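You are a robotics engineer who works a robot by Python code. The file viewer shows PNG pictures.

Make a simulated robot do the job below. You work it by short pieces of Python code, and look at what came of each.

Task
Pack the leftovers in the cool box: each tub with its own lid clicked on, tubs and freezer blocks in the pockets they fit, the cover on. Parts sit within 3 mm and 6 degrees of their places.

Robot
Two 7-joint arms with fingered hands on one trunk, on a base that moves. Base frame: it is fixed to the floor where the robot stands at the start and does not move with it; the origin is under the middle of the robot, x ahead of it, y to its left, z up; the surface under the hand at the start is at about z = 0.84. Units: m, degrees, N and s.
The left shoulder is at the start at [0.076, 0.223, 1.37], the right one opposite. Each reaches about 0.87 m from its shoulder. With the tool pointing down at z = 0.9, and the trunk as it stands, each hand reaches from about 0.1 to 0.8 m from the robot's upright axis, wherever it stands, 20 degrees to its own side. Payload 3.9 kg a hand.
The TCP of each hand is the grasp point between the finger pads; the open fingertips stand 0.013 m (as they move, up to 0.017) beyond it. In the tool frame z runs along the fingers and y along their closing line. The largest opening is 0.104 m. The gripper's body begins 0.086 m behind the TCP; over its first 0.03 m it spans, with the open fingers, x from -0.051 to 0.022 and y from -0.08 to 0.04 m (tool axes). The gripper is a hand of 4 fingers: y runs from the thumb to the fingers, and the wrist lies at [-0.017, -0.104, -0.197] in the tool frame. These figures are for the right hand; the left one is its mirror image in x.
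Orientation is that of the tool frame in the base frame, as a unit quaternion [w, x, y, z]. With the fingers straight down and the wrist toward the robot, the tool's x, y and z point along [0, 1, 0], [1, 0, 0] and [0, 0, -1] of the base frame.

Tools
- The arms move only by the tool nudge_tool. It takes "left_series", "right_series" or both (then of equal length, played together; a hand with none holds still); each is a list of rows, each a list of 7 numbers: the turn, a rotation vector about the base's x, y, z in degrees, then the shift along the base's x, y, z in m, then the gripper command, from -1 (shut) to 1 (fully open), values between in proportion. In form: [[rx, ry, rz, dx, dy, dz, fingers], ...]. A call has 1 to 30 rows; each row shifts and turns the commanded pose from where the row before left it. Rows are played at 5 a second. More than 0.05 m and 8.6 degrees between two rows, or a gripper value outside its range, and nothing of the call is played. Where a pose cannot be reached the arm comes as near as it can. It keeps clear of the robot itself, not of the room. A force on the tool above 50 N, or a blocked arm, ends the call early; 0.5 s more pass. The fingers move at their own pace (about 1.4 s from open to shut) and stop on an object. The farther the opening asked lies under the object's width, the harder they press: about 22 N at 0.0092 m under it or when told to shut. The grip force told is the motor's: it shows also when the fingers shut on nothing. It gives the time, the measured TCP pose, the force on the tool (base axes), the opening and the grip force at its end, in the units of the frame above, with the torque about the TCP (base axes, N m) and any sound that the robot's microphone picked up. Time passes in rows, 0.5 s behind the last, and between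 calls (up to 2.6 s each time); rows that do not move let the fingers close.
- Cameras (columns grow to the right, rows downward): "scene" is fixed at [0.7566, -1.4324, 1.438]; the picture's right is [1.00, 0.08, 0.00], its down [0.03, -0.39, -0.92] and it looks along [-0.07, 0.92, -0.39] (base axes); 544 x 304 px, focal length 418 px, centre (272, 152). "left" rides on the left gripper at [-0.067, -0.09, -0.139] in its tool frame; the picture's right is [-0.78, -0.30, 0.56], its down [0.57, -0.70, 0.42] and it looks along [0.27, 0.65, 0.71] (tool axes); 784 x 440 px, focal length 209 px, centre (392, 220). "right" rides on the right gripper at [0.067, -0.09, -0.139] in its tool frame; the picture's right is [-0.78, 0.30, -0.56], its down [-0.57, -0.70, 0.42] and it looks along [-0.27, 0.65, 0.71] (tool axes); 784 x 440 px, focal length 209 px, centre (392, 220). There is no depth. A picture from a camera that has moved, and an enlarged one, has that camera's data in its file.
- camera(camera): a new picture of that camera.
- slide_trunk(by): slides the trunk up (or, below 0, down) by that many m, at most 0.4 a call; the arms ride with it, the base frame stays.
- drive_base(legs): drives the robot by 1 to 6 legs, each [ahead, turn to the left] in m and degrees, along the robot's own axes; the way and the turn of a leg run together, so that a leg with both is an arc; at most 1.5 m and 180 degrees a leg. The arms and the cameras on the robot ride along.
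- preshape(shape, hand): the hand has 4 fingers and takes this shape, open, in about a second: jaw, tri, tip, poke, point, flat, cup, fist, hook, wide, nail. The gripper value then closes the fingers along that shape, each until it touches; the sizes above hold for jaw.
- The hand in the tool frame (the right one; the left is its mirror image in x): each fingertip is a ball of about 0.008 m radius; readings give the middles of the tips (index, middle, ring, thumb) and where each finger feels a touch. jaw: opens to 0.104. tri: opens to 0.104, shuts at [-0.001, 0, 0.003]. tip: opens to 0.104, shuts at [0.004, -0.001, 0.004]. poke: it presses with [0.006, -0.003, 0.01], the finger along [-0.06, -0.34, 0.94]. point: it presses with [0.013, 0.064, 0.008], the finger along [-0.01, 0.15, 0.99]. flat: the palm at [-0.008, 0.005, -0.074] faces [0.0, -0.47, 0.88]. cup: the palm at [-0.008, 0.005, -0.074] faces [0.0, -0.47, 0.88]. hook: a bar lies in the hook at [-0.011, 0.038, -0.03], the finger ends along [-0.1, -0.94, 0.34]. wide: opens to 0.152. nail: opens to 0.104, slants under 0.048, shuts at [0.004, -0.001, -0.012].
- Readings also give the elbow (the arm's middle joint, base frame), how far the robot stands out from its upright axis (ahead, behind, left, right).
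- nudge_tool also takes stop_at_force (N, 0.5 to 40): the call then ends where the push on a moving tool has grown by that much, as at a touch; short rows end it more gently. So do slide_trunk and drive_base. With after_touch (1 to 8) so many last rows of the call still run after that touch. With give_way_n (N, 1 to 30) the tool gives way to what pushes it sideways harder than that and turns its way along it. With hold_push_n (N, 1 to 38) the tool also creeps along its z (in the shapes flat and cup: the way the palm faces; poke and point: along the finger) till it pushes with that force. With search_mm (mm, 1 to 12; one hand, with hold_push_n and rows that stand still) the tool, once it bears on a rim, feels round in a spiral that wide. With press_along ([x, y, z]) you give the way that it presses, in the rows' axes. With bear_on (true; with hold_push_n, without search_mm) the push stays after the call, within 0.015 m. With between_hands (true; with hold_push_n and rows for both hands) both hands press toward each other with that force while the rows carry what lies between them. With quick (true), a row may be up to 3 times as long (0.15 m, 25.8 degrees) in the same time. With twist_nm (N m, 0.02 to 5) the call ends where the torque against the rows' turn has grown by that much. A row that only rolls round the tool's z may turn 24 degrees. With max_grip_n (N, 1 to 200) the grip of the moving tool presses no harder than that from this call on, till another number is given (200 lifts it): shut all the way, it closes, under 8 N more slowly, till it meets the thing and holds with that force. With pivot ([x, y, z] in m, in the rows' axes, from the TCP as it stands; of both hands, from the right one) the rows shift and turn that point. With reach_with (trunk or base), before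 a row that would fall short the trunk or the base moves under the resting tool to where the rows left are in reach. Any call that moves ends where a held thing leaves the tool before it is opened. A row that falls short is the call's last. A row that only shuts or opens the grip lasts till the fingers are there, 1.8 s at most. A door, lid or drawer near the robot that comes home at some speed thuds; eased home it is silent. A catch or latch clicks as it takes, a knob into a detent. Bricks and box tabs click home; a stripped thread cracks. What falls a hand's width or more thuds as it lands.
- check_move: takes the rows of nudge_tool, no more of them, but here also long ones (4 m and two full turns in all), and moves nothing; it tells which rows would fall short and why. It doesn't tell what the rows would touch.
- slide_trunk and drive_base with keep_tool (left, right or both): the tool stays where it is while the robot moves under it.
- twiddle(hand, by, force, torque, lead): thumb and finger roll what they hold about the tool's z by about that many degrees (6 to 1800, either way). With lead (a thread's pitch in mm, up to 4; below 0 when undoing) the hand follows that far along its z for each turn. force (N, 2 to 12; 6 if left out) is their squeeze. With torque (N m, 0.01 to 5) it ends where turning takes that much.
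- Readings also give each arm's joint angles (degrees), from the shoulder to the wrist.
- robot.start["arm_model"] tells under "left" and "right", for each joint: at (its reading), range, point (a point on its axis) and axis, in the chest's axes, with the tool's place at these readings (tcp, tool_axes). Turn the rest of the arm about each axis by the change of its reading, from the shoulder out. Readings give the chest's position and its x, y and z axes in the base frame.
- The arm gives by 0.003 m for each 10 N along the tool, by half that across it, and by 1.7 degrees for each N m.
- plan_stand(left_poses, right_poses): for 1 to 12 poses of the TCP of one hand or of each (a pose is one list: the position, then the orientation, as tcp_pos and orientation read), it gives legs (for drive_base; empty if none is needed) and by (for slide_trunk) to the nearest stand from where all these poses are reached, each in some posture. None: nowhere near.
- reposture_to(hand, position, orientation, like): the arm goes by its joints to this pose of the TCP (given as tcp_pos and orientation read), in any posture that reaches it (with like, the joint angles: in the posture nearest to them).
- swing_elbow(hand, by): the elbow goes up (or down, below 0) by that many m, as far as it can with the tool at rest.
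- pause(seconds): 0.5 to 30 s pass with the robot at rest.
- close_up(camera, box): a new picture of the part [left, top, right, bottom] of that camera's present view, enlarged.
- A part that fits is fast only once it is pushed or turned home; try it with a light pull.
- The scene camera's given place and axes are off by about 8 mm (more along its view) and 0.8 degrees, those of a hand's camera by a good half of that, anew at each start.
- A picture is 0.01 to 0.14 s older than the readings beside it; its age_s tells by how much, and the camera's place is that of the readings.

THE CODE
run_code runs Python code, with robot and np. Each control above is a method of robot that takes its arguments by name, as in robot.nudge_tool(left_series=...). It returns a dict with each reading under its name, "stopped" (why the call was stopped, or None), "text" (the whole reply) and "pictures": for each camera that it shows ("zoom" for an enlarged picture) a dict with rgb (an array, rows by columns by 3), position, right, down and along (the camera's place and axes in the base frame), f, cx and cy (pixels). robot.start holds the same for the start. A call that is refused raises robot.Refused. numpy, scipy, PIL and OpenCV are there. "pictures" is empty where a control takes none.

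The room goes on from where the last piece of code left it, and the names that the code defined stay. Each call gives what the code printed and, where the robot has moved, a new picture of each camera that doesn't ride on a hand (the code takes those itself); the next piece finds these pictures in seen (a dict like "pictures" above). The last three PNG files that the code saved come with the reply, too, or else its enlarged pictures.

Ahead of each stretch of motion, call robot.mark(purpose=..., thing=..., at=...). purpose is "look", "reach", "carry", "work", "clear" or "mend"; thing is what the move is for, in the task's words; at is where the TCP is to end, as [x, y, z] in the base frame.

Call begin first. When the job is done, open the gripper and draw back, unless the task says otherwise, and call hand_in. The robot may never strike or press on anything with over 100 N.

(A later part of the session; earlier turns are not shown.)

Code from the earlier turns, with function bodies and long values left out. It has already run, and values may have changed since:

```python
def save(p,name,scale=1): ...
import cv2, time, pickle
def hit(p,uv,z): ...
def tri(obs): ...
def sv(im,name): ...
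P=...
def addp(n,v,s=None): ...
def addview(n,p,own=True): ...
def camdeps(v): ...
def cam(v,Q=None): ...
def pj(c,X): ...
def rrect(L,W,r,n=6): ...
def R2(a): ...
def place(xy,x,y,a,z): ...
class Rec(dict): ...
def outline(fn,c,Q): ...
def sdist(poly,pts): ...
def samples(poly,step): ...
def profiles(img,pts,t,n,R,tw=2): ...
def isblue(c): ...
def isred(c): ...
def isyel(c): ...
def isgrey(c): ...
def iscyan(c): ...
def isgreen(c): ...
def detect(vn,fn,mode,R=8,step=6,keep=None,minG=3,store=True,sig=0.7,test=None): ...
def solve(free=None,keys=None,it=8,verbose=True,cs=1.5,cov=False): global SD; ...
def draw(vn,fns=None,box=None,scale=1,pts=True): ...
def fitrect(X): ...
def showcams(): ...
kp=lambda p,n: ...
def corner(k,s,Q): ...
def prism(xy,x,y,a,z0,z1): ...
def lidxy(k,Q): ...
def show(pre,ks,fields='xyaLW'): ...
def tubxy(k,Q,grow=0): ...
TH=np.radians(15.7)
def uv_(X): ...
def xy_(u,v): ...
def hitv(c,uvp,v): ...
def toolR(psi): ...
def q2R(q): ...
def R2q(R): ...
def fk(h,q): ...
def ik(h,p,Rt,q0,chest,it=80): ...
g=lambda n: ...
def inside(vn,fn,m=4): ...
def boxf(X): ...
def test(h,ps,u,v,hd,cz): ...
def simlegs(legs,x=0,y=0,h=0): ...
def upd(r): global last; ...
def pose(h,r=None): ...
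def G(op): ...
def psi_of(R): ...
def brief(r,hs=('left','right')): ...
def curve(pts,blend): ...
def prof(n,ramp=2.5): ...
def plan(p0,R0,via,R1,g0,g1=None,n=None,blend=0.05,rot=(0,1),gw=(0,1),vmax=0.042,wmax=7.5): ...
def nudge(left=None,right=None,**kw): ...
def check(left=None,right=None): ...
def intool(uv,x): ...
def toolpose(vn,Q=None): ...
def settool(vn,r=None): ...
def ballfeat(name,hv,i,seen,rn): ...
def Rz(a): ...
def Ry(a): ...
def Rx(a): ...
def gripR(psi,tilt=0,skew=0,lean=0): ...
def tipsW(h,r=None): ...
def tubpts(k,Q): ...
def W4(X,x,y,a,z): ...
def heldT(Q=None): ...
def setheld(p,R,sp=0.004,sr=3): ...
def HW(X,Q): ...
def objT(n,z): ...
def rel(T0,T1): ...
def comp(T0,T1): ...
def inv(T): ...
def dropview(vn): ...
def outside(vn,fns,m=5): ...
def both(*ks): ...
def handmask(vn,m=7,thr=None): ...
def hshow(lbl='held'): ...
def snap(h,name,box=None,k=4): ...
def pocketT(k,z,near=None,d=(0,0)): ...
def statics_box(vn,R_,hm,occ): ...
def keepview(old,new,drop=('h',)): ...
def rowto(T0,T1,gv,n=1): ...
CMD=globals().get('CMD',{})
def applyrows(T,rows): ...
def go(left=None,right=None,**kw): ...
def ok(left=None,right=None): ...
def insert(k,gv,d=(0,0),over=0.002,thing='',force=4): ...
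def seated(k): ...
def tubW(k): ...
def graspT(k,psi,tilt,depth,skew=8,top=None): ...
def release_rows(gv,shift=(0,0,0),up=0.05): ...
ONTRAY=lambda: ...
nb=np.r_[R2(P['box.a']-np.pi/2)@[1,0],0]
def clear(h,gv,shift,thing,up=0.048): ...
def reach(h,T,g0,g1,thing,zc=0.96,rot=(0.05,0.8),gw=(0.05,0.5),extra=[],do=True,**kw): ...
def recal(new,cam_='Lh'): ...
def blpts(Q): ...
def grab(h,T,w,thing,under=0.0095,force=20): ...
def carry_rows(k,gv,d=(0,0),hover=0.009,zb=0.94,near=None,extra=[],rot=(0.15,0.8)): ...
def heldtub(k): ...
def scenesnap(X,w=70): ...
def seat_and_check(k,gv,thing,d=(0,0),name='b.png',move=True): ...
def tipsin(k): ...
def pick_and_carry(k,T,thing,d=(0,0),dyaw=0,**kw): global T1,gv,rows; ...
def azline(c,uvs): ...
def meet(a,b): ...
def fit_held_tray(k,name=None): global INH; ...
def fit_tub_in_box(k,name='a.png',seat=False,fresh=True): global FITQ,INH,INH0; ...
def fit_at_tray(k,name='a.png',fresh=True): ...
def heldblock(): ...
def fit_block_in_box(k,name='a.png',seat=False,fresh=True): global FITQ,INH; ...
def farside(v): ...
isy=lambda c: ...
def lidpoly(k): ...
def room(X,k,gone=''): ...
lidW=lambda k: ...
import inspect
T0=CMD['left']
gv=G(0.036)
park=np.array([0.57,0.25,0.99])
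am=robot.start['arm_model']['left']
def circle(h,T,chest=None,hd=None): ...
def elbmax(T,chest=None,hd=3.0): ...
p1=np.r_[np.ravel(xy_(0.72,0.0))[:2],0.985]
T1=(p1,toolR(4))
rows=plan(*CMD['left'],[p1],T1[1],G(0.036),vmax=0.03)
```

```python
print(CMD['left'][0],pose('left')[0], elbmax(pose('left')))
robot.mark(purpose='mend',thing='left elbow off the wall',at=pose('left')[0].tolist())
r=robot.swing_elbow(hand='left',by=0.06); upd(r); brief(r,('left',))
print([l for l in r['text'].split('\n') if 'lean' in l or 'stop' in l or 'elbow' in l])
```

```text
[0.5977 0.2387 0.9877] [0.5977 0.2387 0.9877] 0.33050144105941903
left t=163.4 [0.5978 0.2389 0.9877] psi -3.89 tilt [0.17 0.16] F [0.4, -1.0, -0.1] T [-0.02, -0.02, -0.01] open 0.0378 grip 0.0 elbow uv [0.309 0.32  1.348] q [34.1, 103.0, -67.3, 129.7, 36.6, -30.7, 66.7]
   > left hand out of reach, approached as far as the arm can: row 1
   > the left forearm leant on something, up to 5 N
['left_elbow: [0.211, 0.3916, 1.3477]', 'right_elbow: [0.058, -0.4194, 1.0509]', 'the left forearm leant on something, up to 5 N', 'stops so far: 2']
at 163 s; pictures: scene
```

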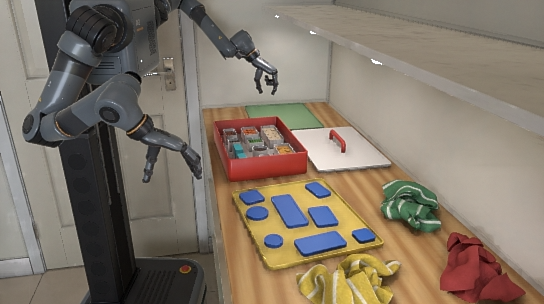

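```python
from scipy.spatial.transform import Rotation as Rot
def jac(h,q):
    p,R,pts,ax=fk(h,q); return np.vstack([np.cross(ax,p-pts).T,ax.T]),p,R,pts,ax
def simarm(h,q,T0,rows,W=None,chest=None,hd=None,sub=4):
    c=np.array(last['chest position']) if chest is None else np.array(chest); A=np.array(last['chest axes']).T if hd is None else Rz(hd)
    q=np.array(q,float); out=[]; Wi=np.eye(7) if W is None else np.diag(W)
    for i in range(len(rows)):
        T=applyrows(T0,rows[:i+1]); pt=A.T@(T[0]-c); Rt=A.T@T[1]
        for it in range(8):
            J,p,R,pts,ax=jac(h,q); e=np.r_[pt-p,Rot.from_matrix(Rt@R.T).as_rotvec()]*(0.5 if it<4 else 1)
            q=q+np.degrees(Wi@J.T@np.linalg.solve(J@Wi@J.T+1e-6*np.eye(6),e))
        out.append(np.r_[np.ravel(uv_(c+A@fk(h,q)[2][3])),q])
    return np.array(out)
q0=[48.3, 21.0, -91.3, 109.3, 14.1, -107.1, 125.8]
Ta=(np.array([0.5321,-0.1417,0.8884]),np.array([[-0.4912,0.8703,0.0367],[0.871,0.4907,0.0218],[0.001,0.0426,-0.9991]]))
r1=plan(*Ta,[[Ta[0][0],Ta[0][1],0.985],park],toolR(-6),gv,blend=0.04,rot=(0.25,0.95))
np.set_printoptions(suppress=True,linewidth=160)
print(simarm('left',q0,Ta,r1).round(3)[::2]); print(simarm('left',q0,Ta,r1).round(3)[-1])
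q1=[31.5, 109.5, -69.0, 132.4, 32.6, -23.9, 68.1]; Tb=(np.array([0.5705,0.2505,0.9888]),toolR(-6.49))
print(simarm('left',q1,Tb,np.array([[0,0,2.6,0.0272,-0.0118,-0.001,0]])).round(3))
qn=last['left_joint angles']; Tn=pose('left')
eu=np.r_[R2(TH)[:,0],0]; ev=np.r_[R2(TH)[:,1],0]
for nm,row in dict(u=[0,0,0,*(eu*0.02),0],v=[0,0,0,*(-ev*0.02),0],z=[0,0,0,0,0,0.02,0],psi=[0,0,5,0,0,0,0],rollu=[*(eu*5),0,0,0,0],pitch=[*(ev*5),0,0,0,0],none=[0]*7).items():
    rr=np.array([row],float); print(nm,simarm('left',qn,Tn,rr).round(4)[0][:3],round(elbmax(applyrows(Tn,rr)),4))
```

```text
[[   0.44     0.048    1.114   48.467   21.449  -90.462  110.85    14.515 -108.387  125.651]
 [   0.451    0.048    1.129   50.965   22.708  -84.221  118.842   18.457 -116.303  122.787]
 [   0.455    0.128    1.155   49.278   39.219  -81.184  131.927   18.022 -111.308  116.154]
 [   0.425    0.227    1.207   45.357   61.988  -79.287  141.198   16.074  -92.736  105.538]
 [   0.368    0.295    1.281   40.733   84.782  -75.911  144.1     17.307  -67.612   95.112]
 [   0.315    0.317    1.347   38.354  102.09   -75.149  139.95    21.588  -41.036   83.783]
 [   0.293    0.318    1.375   38.428  109.211  -76.393  133.342   30.2    -24.787   70.534]]
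[  0.291   0.318   1.377  38.438 109.722 -76.528 132.517  31.376 -23.563  69.246]
[[  0.311   0.318   1.35   33.984 103.033 -67.593 129.595  35.768 -30.229  67.273]]
u [0.3221 0.3158 1.3393] 0.3258
v [0.3204 0.3165 1.3386] 0.3266
z [0.3054 0.3174 1.3625] 0.3318
psi [0.3128 0.3181 1.3468] 0.3299
rollu [0.3184 0.3167 1.3429] 0.3275
pitch [0.3192 0.3156 1.3476] 0.327
none [0.3114 0.3181 1.3498] 0.3305
at 163 s; pictures: none, as the robot has not moved
```

```python
def U(u,v,z): return np.r_[np.ravel(xy_(u,v))[:2],z]
print(uv_(Tn[0]))
def trial(via,R1,**kw):
    rows=plan(*Tn,via,R1,G(0.036),**kw); o=simarm('left',qn,Tn,rows)
    print(' u',o[:,0].round(3)); print(' v',o[:,1].round(3)); print(' z',o[:,2].round(3)); print(' q',o[-1,3:].round(0)); return rows
print('a');ra=trial([U(0.66,0.068,1.07),U(0.71,-0.02,1.07),U(0.72,-0.02,0.985)],toolR(4),blend=0.04,rot=(0.4,1),vmax=0.03)
print('b');rb=trial([U(0.68,0.068,1.06),U(0.72,-0.02,1.04)],toolR(-10),blend=0.04,vmax=0.03)
# rigid turn of the arm about the shoulder
S=np.array(last['chest position'])+Rz(3)@np.array([0.0806,0.2222,0.003])
for nm,axv in dict(u=eu,sw=(Tn[0]-S)/np.linalg.norm(Tn[0]-S),mz=eu*0.9+[0,0,-0.43]).items():
    Rr=Rot.from_rotvec(axv/np.linalg.norm(axv)*np.radians(12)).as_matrix(); T1=(S+Rr@(Tn[0]-S),Rr@Tn[1]); print(nm,uv_(T1[0]))
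    trial([T1[0]+[1e-4,0,0]],T1[1],n=4)
```

```text
[[0.6401 0.0682 0.9877]]
a
 u [0.311 0.308 0.304 0.309 0.329 0.353 0.376 0.388 0.393 0.395 0.396]
 v [0.318 0.317 0.316 0.314 0.31  0.302 0.29  0.282 0.278 0.275 0.274]
 z [1.353 1.361 1.372 1.372 1.356 1.335 1.314 1.294 1.278 1.268 1.265]
 q [ 45.  77. -66. 115.  39. -51.  68.]
b
 u [0.311 0.311 0.313 0.326 0.349 0.37  0.383 0.387]
 v [0.318 0.317 0.315 0.311 0.304 0.294 0.286 0.283]
 z [1.352 1.357 1.363 1.355 1.336 1.317 1.307 1.303]
 q [ 50.  84. -64. 118.  57. -46.  47.]
u [[0.6401 0.1321 0.9983]]
 u [0.31  0.304 0.299 0.297]
 v [0.318 0.318 0.318 0.318]
 z [1.353 1.362 1.369 1.371]
 q [ 35. 108. -68. 130.  40. -37.  58.]
sw [[0.6401 0.0682 0.9877]]
 u [0.313 0.317 0.322 0.324]
 v [0.318 0.317 0.315 0.315]
 z [1.349 1.345 1.342 1.34 ]
 q [ 38. 100. -68. 130.  41. -40.  53.]
mz [[0.6427 0.0875 0.993 ]]
 u [0.312 0.314 0.316 0.316]
 v [0.318 0.317 0.317 0.316]
 z [1.35 1.35 1.35 1.35]
 q [ 37. 102. -68. 130.  41. -39.  54.]
at 163 s; pictures: none, as the robot has not moved
```

```python
z=robot.close_up(camera='scene',box=[130,0,266,76])['pictures']['zoom']; save(z['rgb'],'a.png') if False else sv(cv2.resize(z['rgb'],None,fx=2.5,fy=2.5,interpolation=cv2.INTER_CUBIC),'a.png')
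z2=robot.close_up(camera='scene',box=[140,60,290,260])['pictures']['zoom']; sv(cv2.resize(z2['rgb'],None,fx=2.5,fy=2.5,interpolation=cv2.INTER_CUBIC),'b.png')
print(z['rgb'].shape,z2['rgb'].shape, pj(cam('S0'),np.array(last['left_elbow'])))
print(robot.check_move(left_series=[[0,0,-8,0,0,0,-0.3]]*4)['text'])
for v in (0.34,0.36,0.386,0.41):
    print(v,[ (u,pj(cam('S0'),U(u,v,1.3)).round(1).tolist()) for u in (0.28,0.32,0.36,0.40)])
```

```text
(304, 544, 3) (304, 544, 3) [-75.5569 -25.8576]
every row is in reach
left fingertips at the last pose, as now bent (base frame): [[0.613, 0.218, 0.984], [0.601, 0.251, 1.034], [0.61, 0.268, 1.042], [0.576, 0.255, 0.986]]
0.34 [(0.28, [-111.4, 45.1]), (0.32, [-53.6, 44.4]), (0.36, [3.7, 43.6]), (0.4, [60.6, 42.9])]
0.36 [(0.28, [-110.7, 43.0]), (0.32, [-53.5, 42.2]), (0.36, [3.2, 41.5]), (0.4, [59.5, 40.8])]
0.386 [(0.28, [-109.8, 40.3]), (0.32, [-53.4, 39.6]), (0.36, [2.6, 38.8]), (0.4, [58.2, 38.2])]
0.41 [(0.28, [-109.1, 37.8]), (0.32, [-53.3, 37.1]), (0.36, [2.1, 36.5]), (0.4, [57.0, 35.8])]
at 163 s; pictures: scene, a.png, b.png
```

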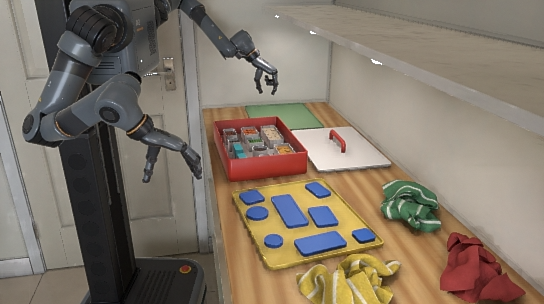

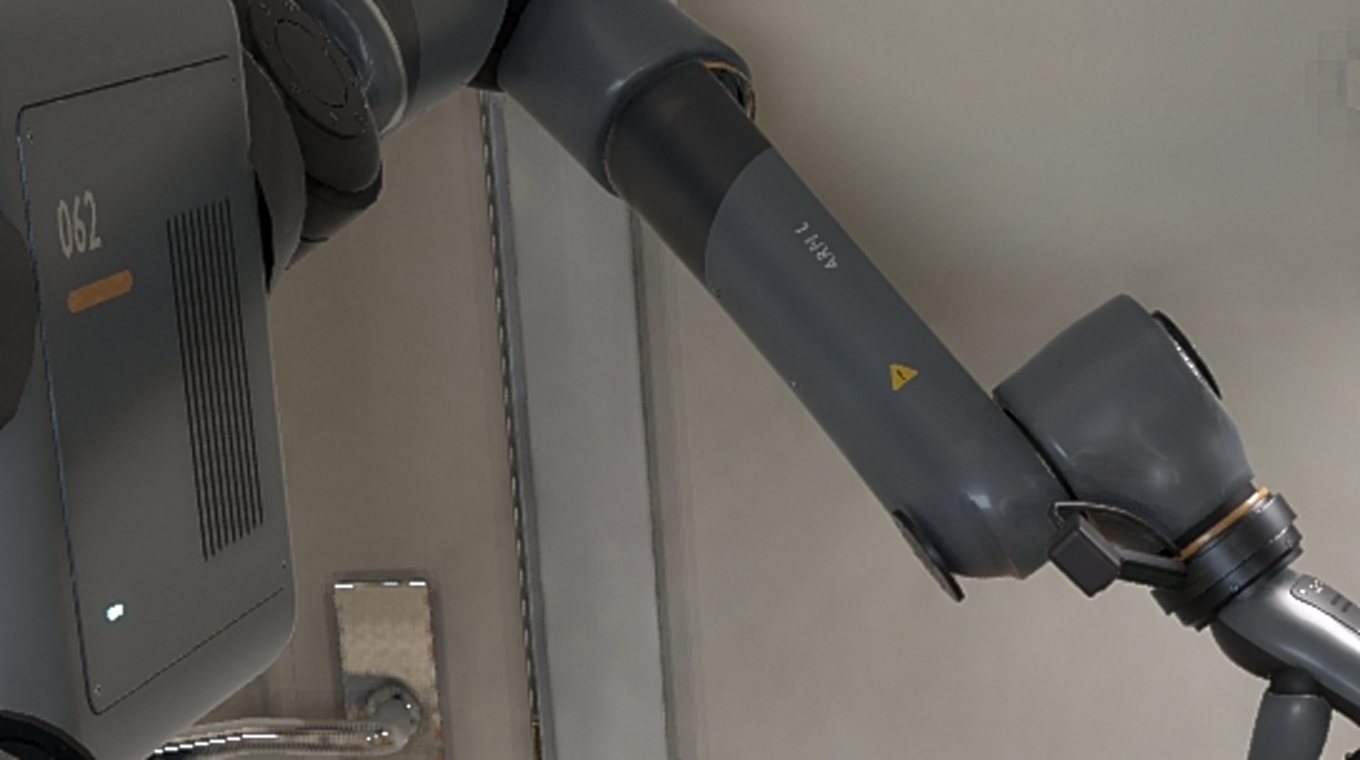

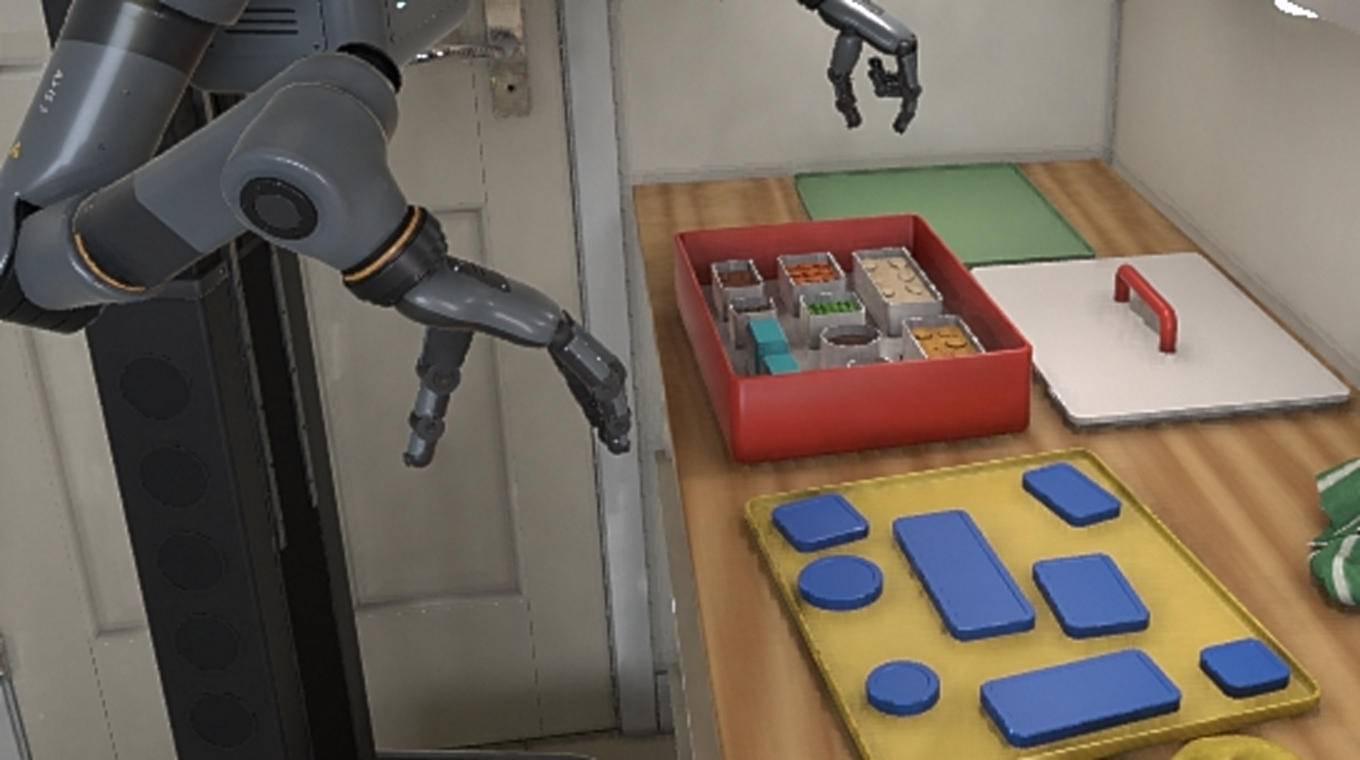

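```python
pk=U(0.72,-0.02,0.99)
rows=plan(*Tn,[U(0.685,0.068,1.085),U(0.72,-0.02,1.06),pk],toolR(-10),G(0.036),blend=0.04,rot=(0,0.4),vmax=0.028)
o=simarm('left',qn,Tn,rows); print(o[:,:3].T.round(3)); print(elbmax((pk,toolR(-10))),pk,len(rows))
CMD['left']=Tn
if ok(left=rows):
    robot.mark(purpose='mend',thing='left elbow off the door frame',at=pk.tolist())
    r=go(left=rows); print(last['chest position'], last['stands out'])
```

```text
[[0.311 0.31  0.31  0.31  0.318 0.337 0.357 0.375 0.386 0.39  0.391 0.391]
 [0.318 0.317 0.315 0.314 0.312 0.307 0.3   0.291 0.284 0.281 0.279 0.279]
 [1.352 1.357 1.365 1.37  1.368 1.353 1.336 1.318 1.302 1.288 1.28  1.278]]
0.27875451673974905 [0.6986 0.1756 0.99  ] 12
every row is in reach
left fingertips at the last pose, as now bent (base frame): [[0.721, 0.164, 0.986], [0.696, 0.189, 1.036], [0.697, 0.208, 1.044], [0.673, 0.181, 0.988]]
left t=164.5 [0.6072 0.2414 1.0069] psi -4.78 tilt [0.01 0.32] F [0.5, 0.3, 0.2] T [0.0, 0.0, 0.0] open 0.0378 grip 0.0 elbow uv [0.312 0.319 1.355] q [36.8, 104.0, -66.3, 129.9, 43.4, -31.3, 61.2]
   > left joints allow a turn about the tool's z of: [10.0, -120.0]
   > the left forearm leant on something, up to 16 N
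   > stopped in row 4 (left hand): the arm was blocked; the commanded pose is now the measured one
[0.1216, -0.1208, 1.2942] [0.554, 0.24, 0.578, 0.527]
at 165 s; pictures: scene
```

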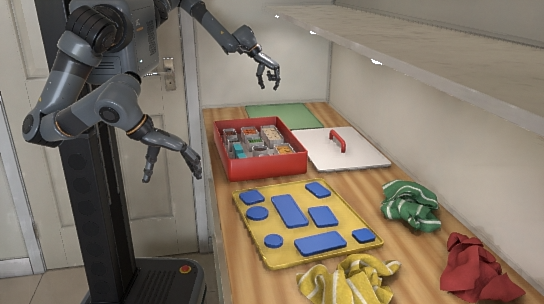

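```python
qn=np.array(last['left_joint angles']); Tn=pose('left'); ch=np.array(last['chest position']); CA=np.array(last['chest axes']).T
def armuv(q):
    p,R,pts,ax=fk('left',q); W=ch+pts@CA.T; e=W[3]; w=W[5]
    return np.array(uv_(np.array([e,e+(w-e)*0.2,w,ch+CA@p]))), CA@R
print(armuv(qn)[0].round(3), uv_(Tn[0]))
rng=np.random.default_rng(0); res=[]
for it in range(6000):
    dq=np.r_[rng.uniform(-70,40),rng.uniform(-10,30),0,rng.uniform(-25,5),rng.uniform(-30,30),rng.uniform(-30,10),rng.uniform(-10,35)]
    dq[2]=-dq[0]+rng.uniform(-25,25)
    A1,R1=armuv(qn+dq)
    if not(A1[0,1]<0.275 and 0.62<A1[3,0]<0.74 and -0.05<A1[3,1]<0.12 and 0.99<A1[3,2]<1.12 and R1[2,2]<-0.93): continue
    path=np.array([armuv(qn+dq*s)[0] for s in np.linspace(0,1,11)]); d=path[:,:2,:]-path[0,:2,:]
    # motion into a contact whose normal lies between -v and 45 deg toward -u
    worst=max(d[1:,:,1].max(),((d[1:5,:,1]+0.7*d[1:5,:,0])/1.22).max())
    res.append((worst,dq,A1,R1,d))
res.sort(key=lambda x:x[0]); print(len(res))
for w,dq,A1,R1,d in res[:6]: print(round(w,4),dq.round(0),A1[0].round(3),A1[3].round(3),R1[:,2].round(2),round(psi_of(R1)),'\n   ',(d[[1,2,4,6],0]*1000).round(0).tolist())
```

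```text
[[0.31  0.317 1.357]
 [0.359 0.277 1.327]
 [0.557 0.119 1.204]
 [0.649 0.068 1.008]] [[0.6499 0.0681 1.0069]]
8
0.0028 [-57.  26.  68.   5.  -1.  -3.  14.] [0.309 0.261 1.465] [0.658 0.042 1.106] [ 0.11  0.26 -0.96] -8 
    [[-9.0, 1.0, 10.0], [-17.0, 0.0, 20.0], [-27.0, -6.0, 45.0], [-27.0, -18.0, 69.0]]
0.0036 [-70.  24.  78.   3.  -2.   2.   1.] [0.323 0.264 1.449] [0.652 0.024 1.08 ] [ 0.13  0.28 -0.95] -21 
    [[-10.0, 1.0, 9.0], [-17.0, 1.0, 19.0], [-25.0, -5.0, 41.0], [-22.0, -17.0, 64.0]]
0.004 [-61.  21.  72.  -1.   3.   0.  20.] [0.309 0.274 1.447] [0.686 0.052 1.111] [ 0.12  0.08 -0.99] 3 
    [[-8.0, 1.0, 8.0], [-15.0, 1.0, 16.0], [-24.0, -4.0, 37.0], [-24.0, -13.0, 57.0]]
0.0046 [-67.  22.  84.  -4.  22. -11.  15.] [0.318 0.269 1.448] [0.684 0.07  1.115] [-0.02  0.06 -1.  ] 15 
    [[-9.0, 1.0, 8.0], [-16.0, 1.0, 18.0], [-23.0, -5.0, 39.0], [-22.0, -16.0, 61.0]]
0.0047 [-45.  26.  50.  -2.  -3.   9.   5.] [0.292 0.266 1.47 ] [0.688 0.113 1.112] [ 0.14  0.32 -0.94] -12 
    [[-9.0, 1.0, 10.0], [-17.0, 0.0, 21.0], [-29.0, -5.0, 44.0], [-33.0, -16.0, 69.0]]
0.0048 [-49.  26.  53.   2.  23.   5.   9.] [0.297 0.265 1.468] [0.628 0.103 1.058] [-0.12 -0.01 -0.99] 8 
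    [[-9.0, 1.0, 10.0], [-17.0, 0.0, 20.0], [-28.0, -5.0, 44.0], [-31.0, -16.0, 69.0]]
at 165 s; pictures: none, as the robot has not moved
```

```python
robot.mark(purpose='mend',thing='left elbow off the door frame',at=U(0.623,0.01,1.007).tolist())
r=robot.drive_base(legs=[[-0.055,-7]]); upd(r); brief(r)
print([l for l in r['text'].split('\n') if any(w in l for w in('lean','stop','robot x','bump','chest p'))])
CMD['left']=pose('left');CMD['right']=pose('right')
```

```text
left t=166.0 [0.5879 0.1825 1.0081] psi -11.61 tilt [-0.2   0.43] F [-0.8, -1.4, -0.7] T [0.01, -0.03, 0.0] open 0.0378 grip 0.1 elbow uv [0.312 0.304 1.354] q [36.8, 104.1, -66.2, 129.8, 43.5, -31.3, 61.0]
right t=166.0 [ 0.3229 -0.5548  0.9765] psi 21.03 tilt [0. 0.] F [0.2, -0.2, -0.1] T [0.01, -0.03, 0.0] open 0.1038 grip 0.0 elbow uv [-0.14  -0.389  1.049] q [-32.5, 13.3, 37.9, 141.9, 60.6, -91.3, -38.0]
   > the left forearm leant on something, up to 14 N
['the left forearm leant on something, up to 14 N', 'robot x, y, heading: [0.0643, -0.1208, -4.0]', 'chest position: [0.0613, -0.1206, 1.2926]', 'stops so far: 3']
at 166 s; pictures: scene
```

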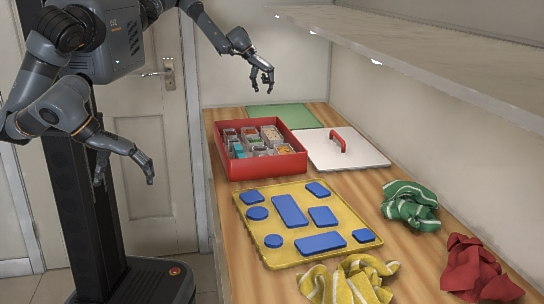

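```python
qn=np.array(last['left_joint angles']); ch=np.array(last['chest position']); CA=np.array(last['chest axes']).T
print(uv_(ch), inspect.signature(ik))
def myik(h,T,q0,chest=None,hd=None):
    return simarm(h,q0,T,np.zeros((4,7)),chest=chest,hd=hd)[-1,3:]
def ikpath(h,T,q0,chest=None,hd=None,n=10):
    c=np.array(last['chest position']) if chest is None else np.array(chest); A=np.array(last['chest axes']).T if hd is None else Rz(hd)
    p,R,_,_=fk(h,np.array(q0,float)); T0=(c+A@p,A@R)
    return simarm(h,q0,T0,np.array(rowto(T0,T,0,n)),chest=chest,hd=hd)[-1,3:]
Tt=(U(0.66,-0.075,0.995),toolR(-4))
for seed in ([40,20,-60,115,10,-95,80],[40,35,-60,115,15,-85,75],[40,50,-60,115,20,-70,70]):
    qt=ikpath('left',Tt,seed); path=np.array([armuv(qn+(qt-qn)*s)[0] for s in np.linspace(0,1,11)])
    print(qt.round(0)); print(' elbow',path[:,0].T.round(3)); print(' tcp',path[:,3].T.round(3))
```

```text
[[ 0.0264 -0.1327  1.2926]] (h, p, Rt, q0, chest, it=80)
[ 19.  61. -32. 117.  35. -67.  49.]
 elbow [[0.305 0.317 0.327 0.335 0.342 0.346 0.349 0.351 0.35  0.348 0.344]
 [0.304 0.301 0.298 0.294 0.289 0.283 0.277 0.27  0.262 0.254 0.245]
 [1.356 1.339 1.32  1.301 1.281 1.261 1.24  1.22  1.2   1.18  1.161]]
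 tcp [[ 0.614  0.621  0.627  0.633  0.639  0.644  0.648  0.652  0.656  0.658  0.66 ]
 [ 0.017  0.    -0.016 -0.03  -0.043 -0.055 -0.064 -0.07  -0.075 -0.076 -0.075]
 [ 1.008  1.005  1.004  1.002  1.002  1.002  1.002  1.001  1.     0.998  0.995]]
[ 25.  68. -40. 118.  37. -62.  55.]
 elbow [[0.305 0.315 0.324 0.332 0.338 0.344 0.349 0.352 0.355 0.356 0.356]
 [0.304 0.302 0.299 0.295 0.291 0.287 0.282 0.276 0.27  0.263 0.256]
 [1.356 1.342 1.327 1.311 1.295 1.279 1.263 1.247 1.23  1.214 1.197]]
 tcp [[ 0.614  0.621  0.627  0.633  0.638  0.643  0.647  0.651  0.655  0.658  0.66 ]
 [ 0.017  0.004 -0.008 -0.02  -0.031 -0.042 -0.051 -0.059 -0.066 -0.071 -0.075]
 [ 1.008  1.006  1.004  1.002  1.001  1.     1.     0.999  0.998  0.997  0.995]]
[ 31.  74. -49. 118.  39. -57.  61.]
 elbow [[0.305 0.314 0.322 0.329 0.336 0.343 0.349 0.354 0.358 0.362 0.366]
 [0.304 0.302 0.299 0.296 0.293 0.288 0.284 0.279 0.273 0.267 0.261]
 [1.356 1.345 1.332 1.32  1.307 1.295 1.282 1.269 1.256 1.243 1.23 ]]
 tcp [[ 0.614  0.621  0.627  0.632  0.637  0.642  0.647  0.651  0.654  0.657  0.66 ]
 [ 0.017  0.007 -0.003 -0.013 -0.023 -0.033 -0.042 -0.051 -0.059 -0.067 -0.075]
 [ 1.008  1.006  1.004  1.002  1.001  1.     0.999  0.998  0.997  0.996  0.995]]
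at 166 s; pictures: none, as the robot has not moved
```

```python
def selfmotion(h,q,n=40,step=4):
    out=[]; p0,R0,_,_=fk(h,np.array(q,float))
    for sg in(1,-1):
        qq=np.array(q,float); prev=None; L=[]
        for i in range(n):
            J=jac(h,qq)[0]; nv=np.linalg.svd(J)[2][-1]
            if prev is None:
                e0=fk(h,qq)[2][3][2]; e1=fk(h,qq+nv)[2][3][2]; nv=nv*np.sign(e1-e0)*sg
            elif nv@prev<0: nv=-nv
            prev=nv; qq=qq+nv*step
            for it in range(3):
                J,p,R,_,_=jac(h,qq); qq=qq+np.degrees(np.linalg.pinv(J)@np.r_[p0-p,Rot.from_matrix(R0@R.T).as_rotvec()])
            L.append(qq.copy())
        out.append(L)
    return out
Tt=(U(0.66,-0.075,0.995),toolR(0)); qt=ikpath('left',Tt,[40,20,-60,115,10,-95,80])
up,dn=selfmotion('left',qt,n=20,step=6)
for q in dn[1::2]:
    path=np.array([armuv(qn+(q-qn)*s)[0] for s in np.linspace(0,1,11)]); e=path[-1,0]
    e2=R2(np.radians(20))@(e[:2]-[0.029,-0.134])+[0.12,-0.149]
    print(q.round(0),'elbow',e.round(3),'after drive',e2.round(3),'max v',path[1:,0,1].max().round(3),'tcp z',path[:,3,2].min().round(3),path[:,3,2].max().round(3),'u',path[:,3,0].max().round(3))
```

```text
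[ 17.  53. -27. 116.  29. -73.  47.] elbow [0.334 0.225 1.125] after drive [0.284 0.293] max v 0.301 tcp z 0.995 1.008 u 0.66
[ 14.  45. -22. 115.  25. -77.  42.] elbow [0.322 0.204 1.097] after drive [0.28  0.269] max v 0.3 tcp z 0.995 1.012 u 0.662
[ 13.  38. -17. 115.  21. -80.  36.] elbow [0.311 0.179 1.073] after drive [0.278 0.242] max v 0.299 tcp z 0.995 1.021 u 0.665
[ 12.  30. -13. 114.  17. -83.  29.] elbow [0.3   0.15  1.052] after drive [0.277 0.211] max v 0.298 tcp z 0.995 1.032 u 0.67
[ 12.  22.  -9. 113.  12. -85.  23.] elbow [0.289 0.118 1.036] after drive [0.278 0.177] max v 0.298 tcp z 0.995 1.047 u 0.677
[ 13.  15.  -5. 112.   7. -86.  17.] elbow [0.28  0.084 1.026] after drive [0.281 0.142] max v 0.297 tcp z 0.995 1.065 u 0.685
[ 13.   7.  -1. 111.   2. -87.  10.] elbow [0.272 0.05  1.021] after drive [0.285 0.106] max v 0.296 tcp z 0.995 1.088 u 0.694
[ 15.  -0.   3. 110.  -3. -87.   4.] elbow [0.265 0.015 1.021] after drive [0.291 0.071] max v 0.295 tcp z 0.995 1.115 u 0.704
[ 17.  -7.   8. 109.  -9. -87.  -3.] elbow [ 0.259 -0.02   1.026] after drive [0.297 0.037] max v 0.293 tcp z 0.995 1.146 u 0.716
[ 20. -14.  14. 108. -14. -86.  -9.] elbow [ 0.255 -0.052  1.036] after drive [0.305 0.005] max v 0.292 tcp z 0.995 1.183 u 0.728
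at 166 s; pictures: none, as the robot has not moved
```

```python
RNG={h:np.array(robot.start['arm_model'][h]['range']) for h in('left','right')}; print(RNG['right'].tolist())
PIN=dict(D=32.2,E=-35,F=-20,A=21,C=17.8,G=32.6,B=-64.6,H=-65.4)
def chain(h,q0,keys,chest,hd,verbose=True):
    A=Rz(hd); q=np.array(q0,float); p,R,_,_=fk(h,q); T=(np.array(chest)+A@p,A@R); worst=99
    for nm,T1 in keys:
        o=simarm(h,q,T,np.array(rowto(T,T1,0,12)),chest=chest,hd=hd); q=o[-1,3:]; T=T1
        m=np.minimum(o[:,3:]-RNG[h][:,0],RNG[h][:,1]-o[:,3:]).min(0); err=np.linalg.norm(np.array(chest)+A@fk(h,q)[0]-T1[0])
        if verbose: print(nm,q.round(0),'elbow',o[-1,:3].round(2),'margin',m.min().round(0),'j',m.argmin()+1,'err %.3f'%err)
def keysR(order):
    ks=[]
    for k in order:
        ks.append(('l'+k,(np.r_[g('l'+k),0.857],toolR(PIN[k]-8)))); ks.append(('t'+k,(np.r_[g('t'+k),0.90],toolR(11))))
    return ks
for (u,v,hd,cz) in[(0.12,-0.149,16,1.293)]:
    print(u,v,hd,cz); chain('right',last['right_joint angles'],keysR('DEFABCGH'),U(u,v,cz),hd)
```

```text
[[-66.0, 170.0], [-23.0, 147.0], [-147.0, 147.0], [2.0, 144.0], [-164.0, 164.0], [-115.0, 115.0], [-172.0, 172.0]]
0.12 -0.149 16 1.293
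lD [-26.   3.  20. 125.  31. -71. -30.] elbow [ 0.08 -0.39  1.02] margin 3.0 j 4 err 0.000
tD [-34. -30. -34. 116. -44. -61.   9.] elbow [ 0.1  -0.21  1.07] margin -7.0 j 2 err 0.000
lE [-10. -15.  29. 115. -24. -66.  26.] elbow [ 0.17 -0.31  1.01] margin -8.0 j 2 err 0.000
tE [-28. -26. -22. 123. -31. -65.  -0.] elbow [ 0.11 -0.23  1.05] margin -4.0 j 2 err 0.000
lF [ -3.   8.  41.  99.   6. -65.   4.] elbow [ 0.2  -0.43  1.01] margin -2.0 j 2 err 0.000
tF [-21. -21.  -9. 126. -18. -70.  -7.] elbow [ 0.13 -0.26  1.03] margin 2.0 j 2 err 0.000
lA [ -5.   9.  29. 105.  26. -71. -25.] elbow [ 0.19 -0.43  1.01] margin 4.0 j 2 err 0.000
tA [-13. -34. -26.  98. -48. -63.  20.] elbow [ 0.17 -0.2   1.06] margin -11.0 j 2 err 0.000
lB [ 25.  13.  43.  62. -37. -68.  58.] elbow [ 0.34 -0.45  1.05] margin -10.0 j 2 err 0.000
tB [ -7. -24.  -6. 112. -25. -69.  -1.] elbow [ 0.19 -0.25  1.03] margin -1.0 j 2 err 0.000
lC [ 11.  16.  32.  84.  23. -68. -25.] elbow [ 0.28 -0.46  1.03] margin 2.0 j 2 err 0.000
tC [-37. -34. -44. 104. -58. -58.  24.] elbow [ 0.1  -0.19  1.09] margin -11.0 j 2 err 0.000
lG [ 12.   3.  24.  93.  17. -72. -30.] elbow [ 0.28 -0.4   1.02] margin -12.0 j 2 err 0.000
tG [-58. -28. -56. 112. -65. -51.  26.] elbow [ 0.02 -0.19  1.13] margin -12.0 j 2 err 0.000
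lH [ 53.  31.  38.   5. -50. -53.  83.] elbow [ 0.44 -0.49  1.19] margin -32.0 j 2 err 0.001
tH [ -437. -1481.   -57.  2282.  2829. -1121. -3245.] elbow [ 0.05 -0.13  1.19] margin -3094.0 j 7 err 0.000
at 166 s; pictures: none, as the robot has not moved
```

```python
def leanR(psi,skew,lean):
    # tool with heading psi; pinch line at psi+skew stays level; lean>0 takes the wrist to the right of the pinch line
    ax=np.r_[R2(np.radians(psi+skew))[:,0],0]; return Rot.from_rotvec(ax*np.radians(lean)).as_matrix()@toolR(psi)
print((leanR(0,0,20)@np.array([-0.017,-0.104,-0.197])).round(3))
def bestpost(h,T,chest,hd):
    q=ikpath(h,T,[10,25,20 if h=='right' else -20,100,0,-70,0],chest=chest,hd=hd)
    if np.linalg.norm(np.array(chest)+Rz(hd)@fk(h,q)[0]-T[0])>0.002 or q[3]<15 or q[3]>160: return 'out'
    up,dn=selfmotion(h,q,n=12,step=8); out=[]
    for qq in [q]+up+dn:
        e=fk(h,qq)[2][3]; m=np.minimum(qq-RNG[h][:,0],RNG[h][:,1]-qq).min()
        if e[2]<-0.08: out.append((round(m),round(qq[3]),e.round(2).tolist()))
    return max(out) if out else 'none'
for (u,v,hd,cz) in[(0.12,-0.149,16,1.293),(0.108,-0.15,9,1.293),(0.095,-0.152,4,1.293)]:
    c=U(u,v,cz); print('stand',u,hd)
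    for k in 'AGCH': print('  t'+k,bestpost('right',(np.r_[g('t'+k),0.90],toolR(11)),c,hd))
    for k,ln in(('H',0),('H',15),('H',25),('B',0),('B',15),('D',0)): print('  l'+k,ln,bestpost('right',(np.r_[g('l'+k),0.857],leanR(PIN[k]-8,8,ln)),c,hd))
    for h in('left','right'):
        for tl in(0,20): print('  cover',h,tl,bestpost(h,(np.array([0.878,0.003,0.888]),gripR(15.6,tl)),c,hd),bestpost(h,(np.array([0.59,-0.079,0.97]),gripR(19,tl)),c,hd))
```

```text
[-0.104 -0.083  0.179]
stand 0.12 16
  tA (31, 105, [0.16, -0.26, -0.28])
  tG (27, 117, [0.01, -0.22, -0.28])
  tC (28, 110, [0.09, -0.23, -0.29])
  tH (18, 126, [-0.07, -0.19, -0.25])
  lH 0 out
  lH 15 (51, 53, [0.21, -0.43, -0.15])
  lH 25 (57, 59, [0.18, -0.44, -0.17])
  lB 0 (43, 64, [0.2, -0.33, -0.24])
  lB 15 (53, 80, [0.09, -0.46, -0.17])
  lD 0 (20, 124, [-0.05, -0.48, -0.08])
  cover left 0 out (18, 107, [0.13, 0.17, -0.28])
  cover left 20 (28, 43, [0.34, 0.16, -0.12]) (27, 107, [0.13, 0.22, -0.28])
  cover right 0 (52, 63, [0.34, -0.29, -0.12]) (14, 130, [0.03, -0.21, -0.29])
  cover right 20 (53, 69, [0.3, -0.31, -0.17]) (13, 131, [-0.06, -0.19, -0.26])
stand 0.108 9
  tA (34, 102, [0.28, -0.29, -0.19])
  tG (28, 113, [0.06, -0.23, -0.29])
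  tC (28, 105, [0.14, -0.23, -0.28])
  tH (22, 122, [-0.01, -0.23, -0.28])
  lH 0 out
  lH 15 (35, 37, [0.28, -0.37, -0.14])
  lH 25 (45, 47, [0.25, -0.4, -0.16])
  lB 0 (43, 55, [0.23, -0.32, -0.22])
  lB 15 (53, 74, [0.15, -0.44, -0.17])
  lD 0 (23, 121, [0.02, -0.49, -0.1])
  cover left 0 (34, 42, [0.36, 0.19, -0.09]) (17, 110, [0.13, 0.19, -0.28])
  cover left 20 (39, 53, [0.35, 0.22, -0.12]) (28, 110, [0.1, 0.22, -0.29])
  cover right 0 (36, 44, [0.35, -0.2, -0.1]) (20, 124, [0.08, -0.22, -0.29])
  cover right 20 (42, 55, [0.33, -0.25, -0.15]) (18, 126, [0.0, -0.24, -0.28])
stand 0.095 4
  tA (37, 96, [0.31, -0.26, -0.18])
  tG (27, 109, [0.1, -0.22, -0.29])
  tC (29, 100, [0.18, -0.22, -0.27])
  tH (26, 118, [0.04, -0.24, -0.29])
  lH 0 out
  lH 15 out
  lH 25 out
  lB 0 (44, 47, [0.26, -0.32, -0.2])
  lB 15 (53, 67, [0.2, -0.42, -0.17])
  lD 0 (27, 117, [0.03, -0.26, -0.29])
  cover left 0 (42, 48, [0.36, 0.23, -0.09]) (18, 112, [0.11, 0.18, -0.29])
  cover left 20 (46, 57, [0.34, 0.26, -0.13]) (29, 112, [0.1, 0.24, -0.29])
  cover right 0 out (25, 119, [0.13, -0.23, -0.29])
  cover right 20 (30, 38, [0.34, -0.18, -0.14]) (23, 121, [0.04, -0.24, -0.29])
at 166 s; pictures: none, as the robot has not moved
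```

```python
Tt=(U(0.655,-0.03,0.995),toolR(0)); qt=ikpath('left',Tt,[40,20,-60,115,10,-95,80])
up,dn=selfmotion('left',qt,n=22,step=6)
q=min(dn,key=lambda q:abs(armuv(q)[0][0,1]-0.135))
path=np.array([armuv(qn+(q-qn)*s)[0] for s in np.linspace(0,1,11)]); e=path[-1,0]
print(q.round(0)); print(path[:,0].T.round(3)); print(path[:,3].T.round(3)); print('after drive',R2(np.radians(14))@(e[:2]-[0.029,-0.134])+[0.112,-0.153])
if path[1:,0,1].max()<0.304 and path[:,3,2].min()>0.98:
    robot.mark(purpose='mend',thing='left arm to a low-elbow parking posture',at=Tt[0].tolist())
    r=robot.reposture_to(hand='left',position=Tt[0].tolist(),orientation=list(map(float,R2q(Tt[1]))),like=[float(x) for x in q]); upd(r); brief(r,('left',))
    CMD['left']=Tt
```

```text
[  8.  23.  -3. 116.  15. -85.  18.]
[[0.305 0.326 0.341 0.351 0.355 0.353 0.345 0.333 0.316 0.295 0.271]
 [0.304 0.298 0.289 0.278 0.263 0.247 0.228 0.207 0.184 0.159 0.133]
 [1.356 1.323 1.287 1.249 1.212 1.175 1.14  1.108 1.079 1.054 1.033]]
[[ 0.614  0.623  0.631  0.639  0.647  0.657  0.665  0.672  0.675  0.67   0.655]
 [ 0.017 -0.025 -0.063 -0.094 -0.115 -0.125 -0.124 -0.112 -0.09  -0.061 -0.03 ]
 [ 1.008  1.009  1.015  1.025  1.037  1.048  1.055  1.055  1.045  1.025  0.995]]
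after drive [0.2827 0.1648]
left t=169.0 [0.6391 0.1492 0.9947] psi -0.16 tilt [ 0.08 -0.08] F [0.0, 0.7, -0.5] T [-0.02, -0.04, 0.0] open 0.0378 grip 0.0 elbow uv [0.271 0.133 1.029] q [7.2, 22.8, -2.9, 116.8, 14.9, -84.9, 17.6]
at 169 s; pictures: scene
```

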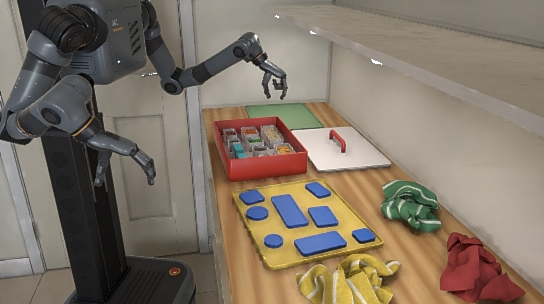

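```python
robot.mark(purpose='reach',thing='lids on the tray',at=[0.505,-0.465,0.977])
r=robot.preshape(shape='tip',hand='right'); upd(r)
r=robot.drive_base(legs=[[0.084,14]]); upd(r); brief(r)
print([l for l in r['text'].split('\n') if any(w in l for w in('lean','stop','robot x','bump','chest p','right_fingert'))], uv_(np.array(last['chest position'])))
CMD['left']=pose('left');CMD['right']=pose('right')
a=robot.camera(camera='right')['pictures']['right']['rgb']; b=robot.camera(camera='left')['pictures']['left']['rgb']
sv(cv2.resize(np.vstack([a,b]),None,fx=1.8,fy=1.8,interpolation=cv2.INTER_CUBIC),'b.png')
```

```text
left t=171.3 [0.6397 0.2788 0.9957] psi 13.49 tilt [-0.32 -0.04] F [-0.4, -0.1, 0.9] T [0.02, -0.01, 0.02] open 0.0378 grip 0.0 elbow uv [0.283 0.164 1.033] q [7.2, 22.8, -3.1, 116.8, 14.8, -84.9, 17.8]
right t=171.3 [ 0.5022 -0.4769  0.9757] psi 34.87 tilt [0.05 0.1 ] F [-0.6, 0.7, -0.1] T [-0.01, -0.04, -0.01] open 0.098 grip 0.1 elbow uv [ 0.007 -0.437  1.05 ] q [-32.5, 13.3, 37.9, 141.8, 60.6, -91.3, -38.1]
['right_fingertips: [[0.0126, 0.0574, 0.0026], [-0.011, -0.0033, -0.0462], [-0.03, -0.0072, -0.0539], [-0.0002, -0.0604, 0.0015]]', 'robot x, y, heading: [0.1485, -0.1146, 9.7]', 'chest position: [0.1467, -0.1169, 1.2941]', 'stops so far: 3'] [[ 0.1096 -0.1522  1.2941]]
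at 171 s; pictures: scene, b.png
```

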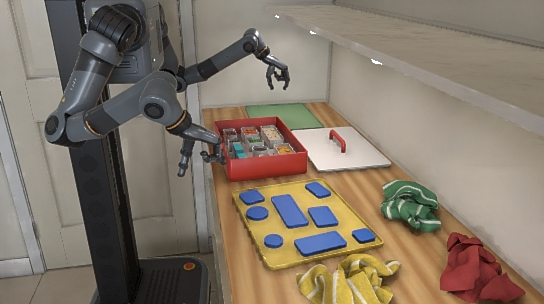

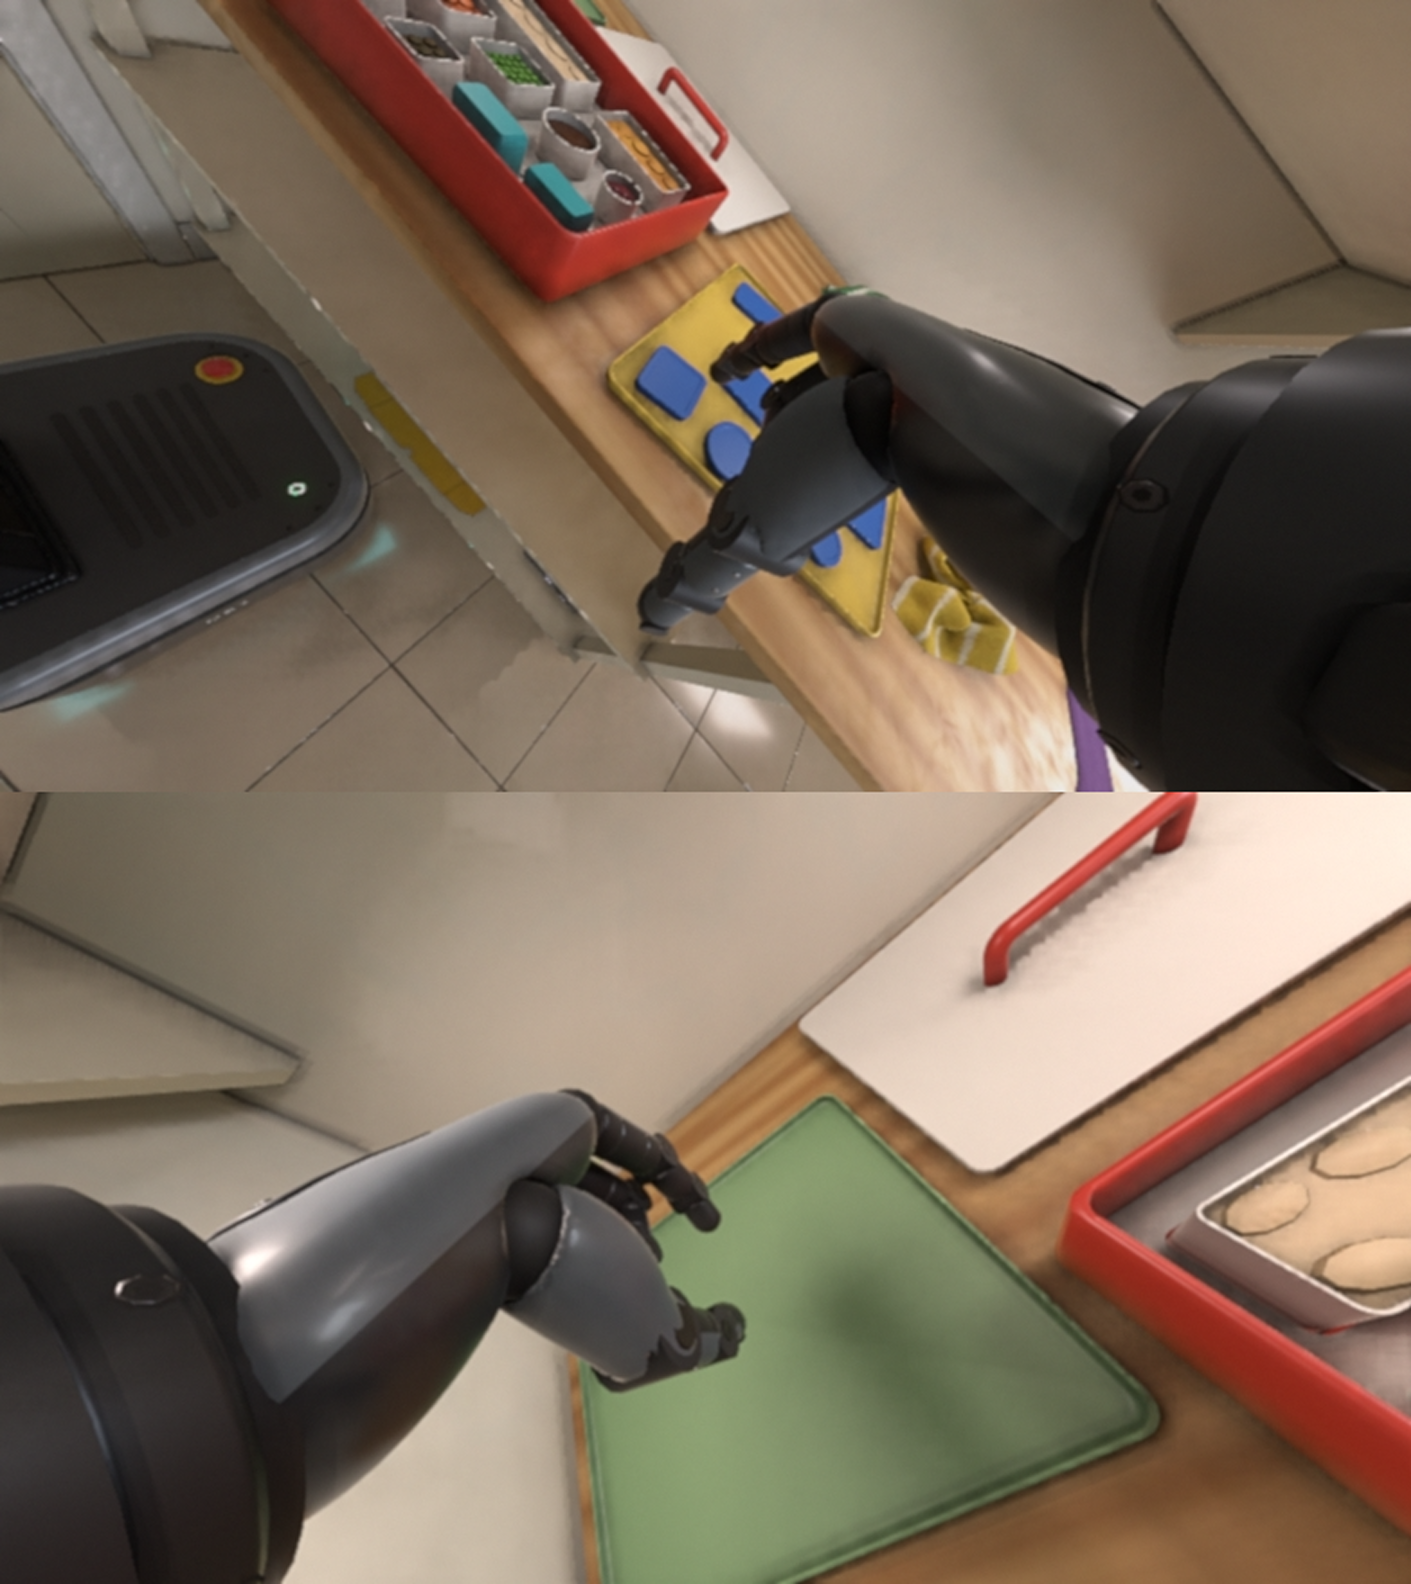

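```python
def lidT(k,pin,lean=0,h=0.0,d=0.0,tilt=0.0):
    w=lidW(k); sk=8.0 if w>0.05 else 9.0
    R=leanR(pin-sk,sk,lean); e=np.r_[R2(np.radians(pin))[:,0],0]
    if tilt: R=Rot.from_rotvec(np.cross(e,[0,0,1])*np.radians(tilt)).as_matrix()@R
    c=np.r_[g('l'+k),P['ytray.z']+0.008+h]+e*d
    return c-R@np.array([0.0047,-0.001,0.003]),R
def simcheck(h,rows):
    o=simarm(h,last[h+'_joint angles'],CMD[h],np.array(rows)); m=np.minimum(o[:,3:]-RNG[h][:,0],RNG[h][:,1]-o[:,3:]).min(0)
    print('model: elbow u,v,z ranges',o[:,:3].min(0).round(2),o[:,:3].max(0).round(2),'end q',o[-1,3:].round(0),'margin',m.min().round(0),'j',m.argmin()+1)
T=lidT('E',-35,h=0.018); print(T[0],psi_of(T[1]))
rows=plan(*CMD['right'],[T[0]+[-0.01,0,0.05],T[0]],T[1],1.0,G(0.0588+0.014),blend=0.04,rot=(0,0.9),gw=(0.1,0.6)); simcheck('right',rows); print(len(rows))
if ok(right=rows):
    robot.mark(purpose='reach',thing='lid of the round soup tub',at=T[0].tolist()); go(right=rows); print(last['right_fingertips'])
    snap('right','Rh',[164,130,484,380]); sv(draw('Rh',['l'+k for k in 'ABCDEFGH']+['yto']),'a.png')
```

```text
[ 0.6348 -0.4805  0.8743] -43.0
model: elbow u,v,z ranges [ 0.01 -0.44  1.01] [ 0.14 -0.35  1.05] end q [ -9.  -8.  18. 113. -24. -71.  32.] margin 2.0 j 4
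14
every row is in reach
right fingertips at the last pose, as now bent (base frame): [[0.687, -0.51, 0.872], [0.627, -0.486, 0.921], [0.611, -0.497, 0.929], [0.592, -0.439, 0.874]]
right t=174.4 [ 0.6373 -0.4788  0.8755] psi -42.87 tilt [ 0.3  -0.12] F [0.3, 0.3, 0.4] T [0.01, 0.0, -0.01] open 0.0729 grip 0.0 elbow uv [ 0.092 -0.442  1.017] q [-16.9, 13.7, 4.4, 115.0, -13.0, -75.5, 51.2]
   > right joints allow a turn about the tool's z of: [170.0, -250.0]
   meas-cmd mm [2.5 1.7 1.2]
[[0.0109, 0.0428, 0.0041], [-0.011, -0.0033, -0.0462], [-0.03, -0.0072, -0.0539], [0.0003, -0.0454, 0.0036]]
at 174 s; pictures: scene, a.png
```

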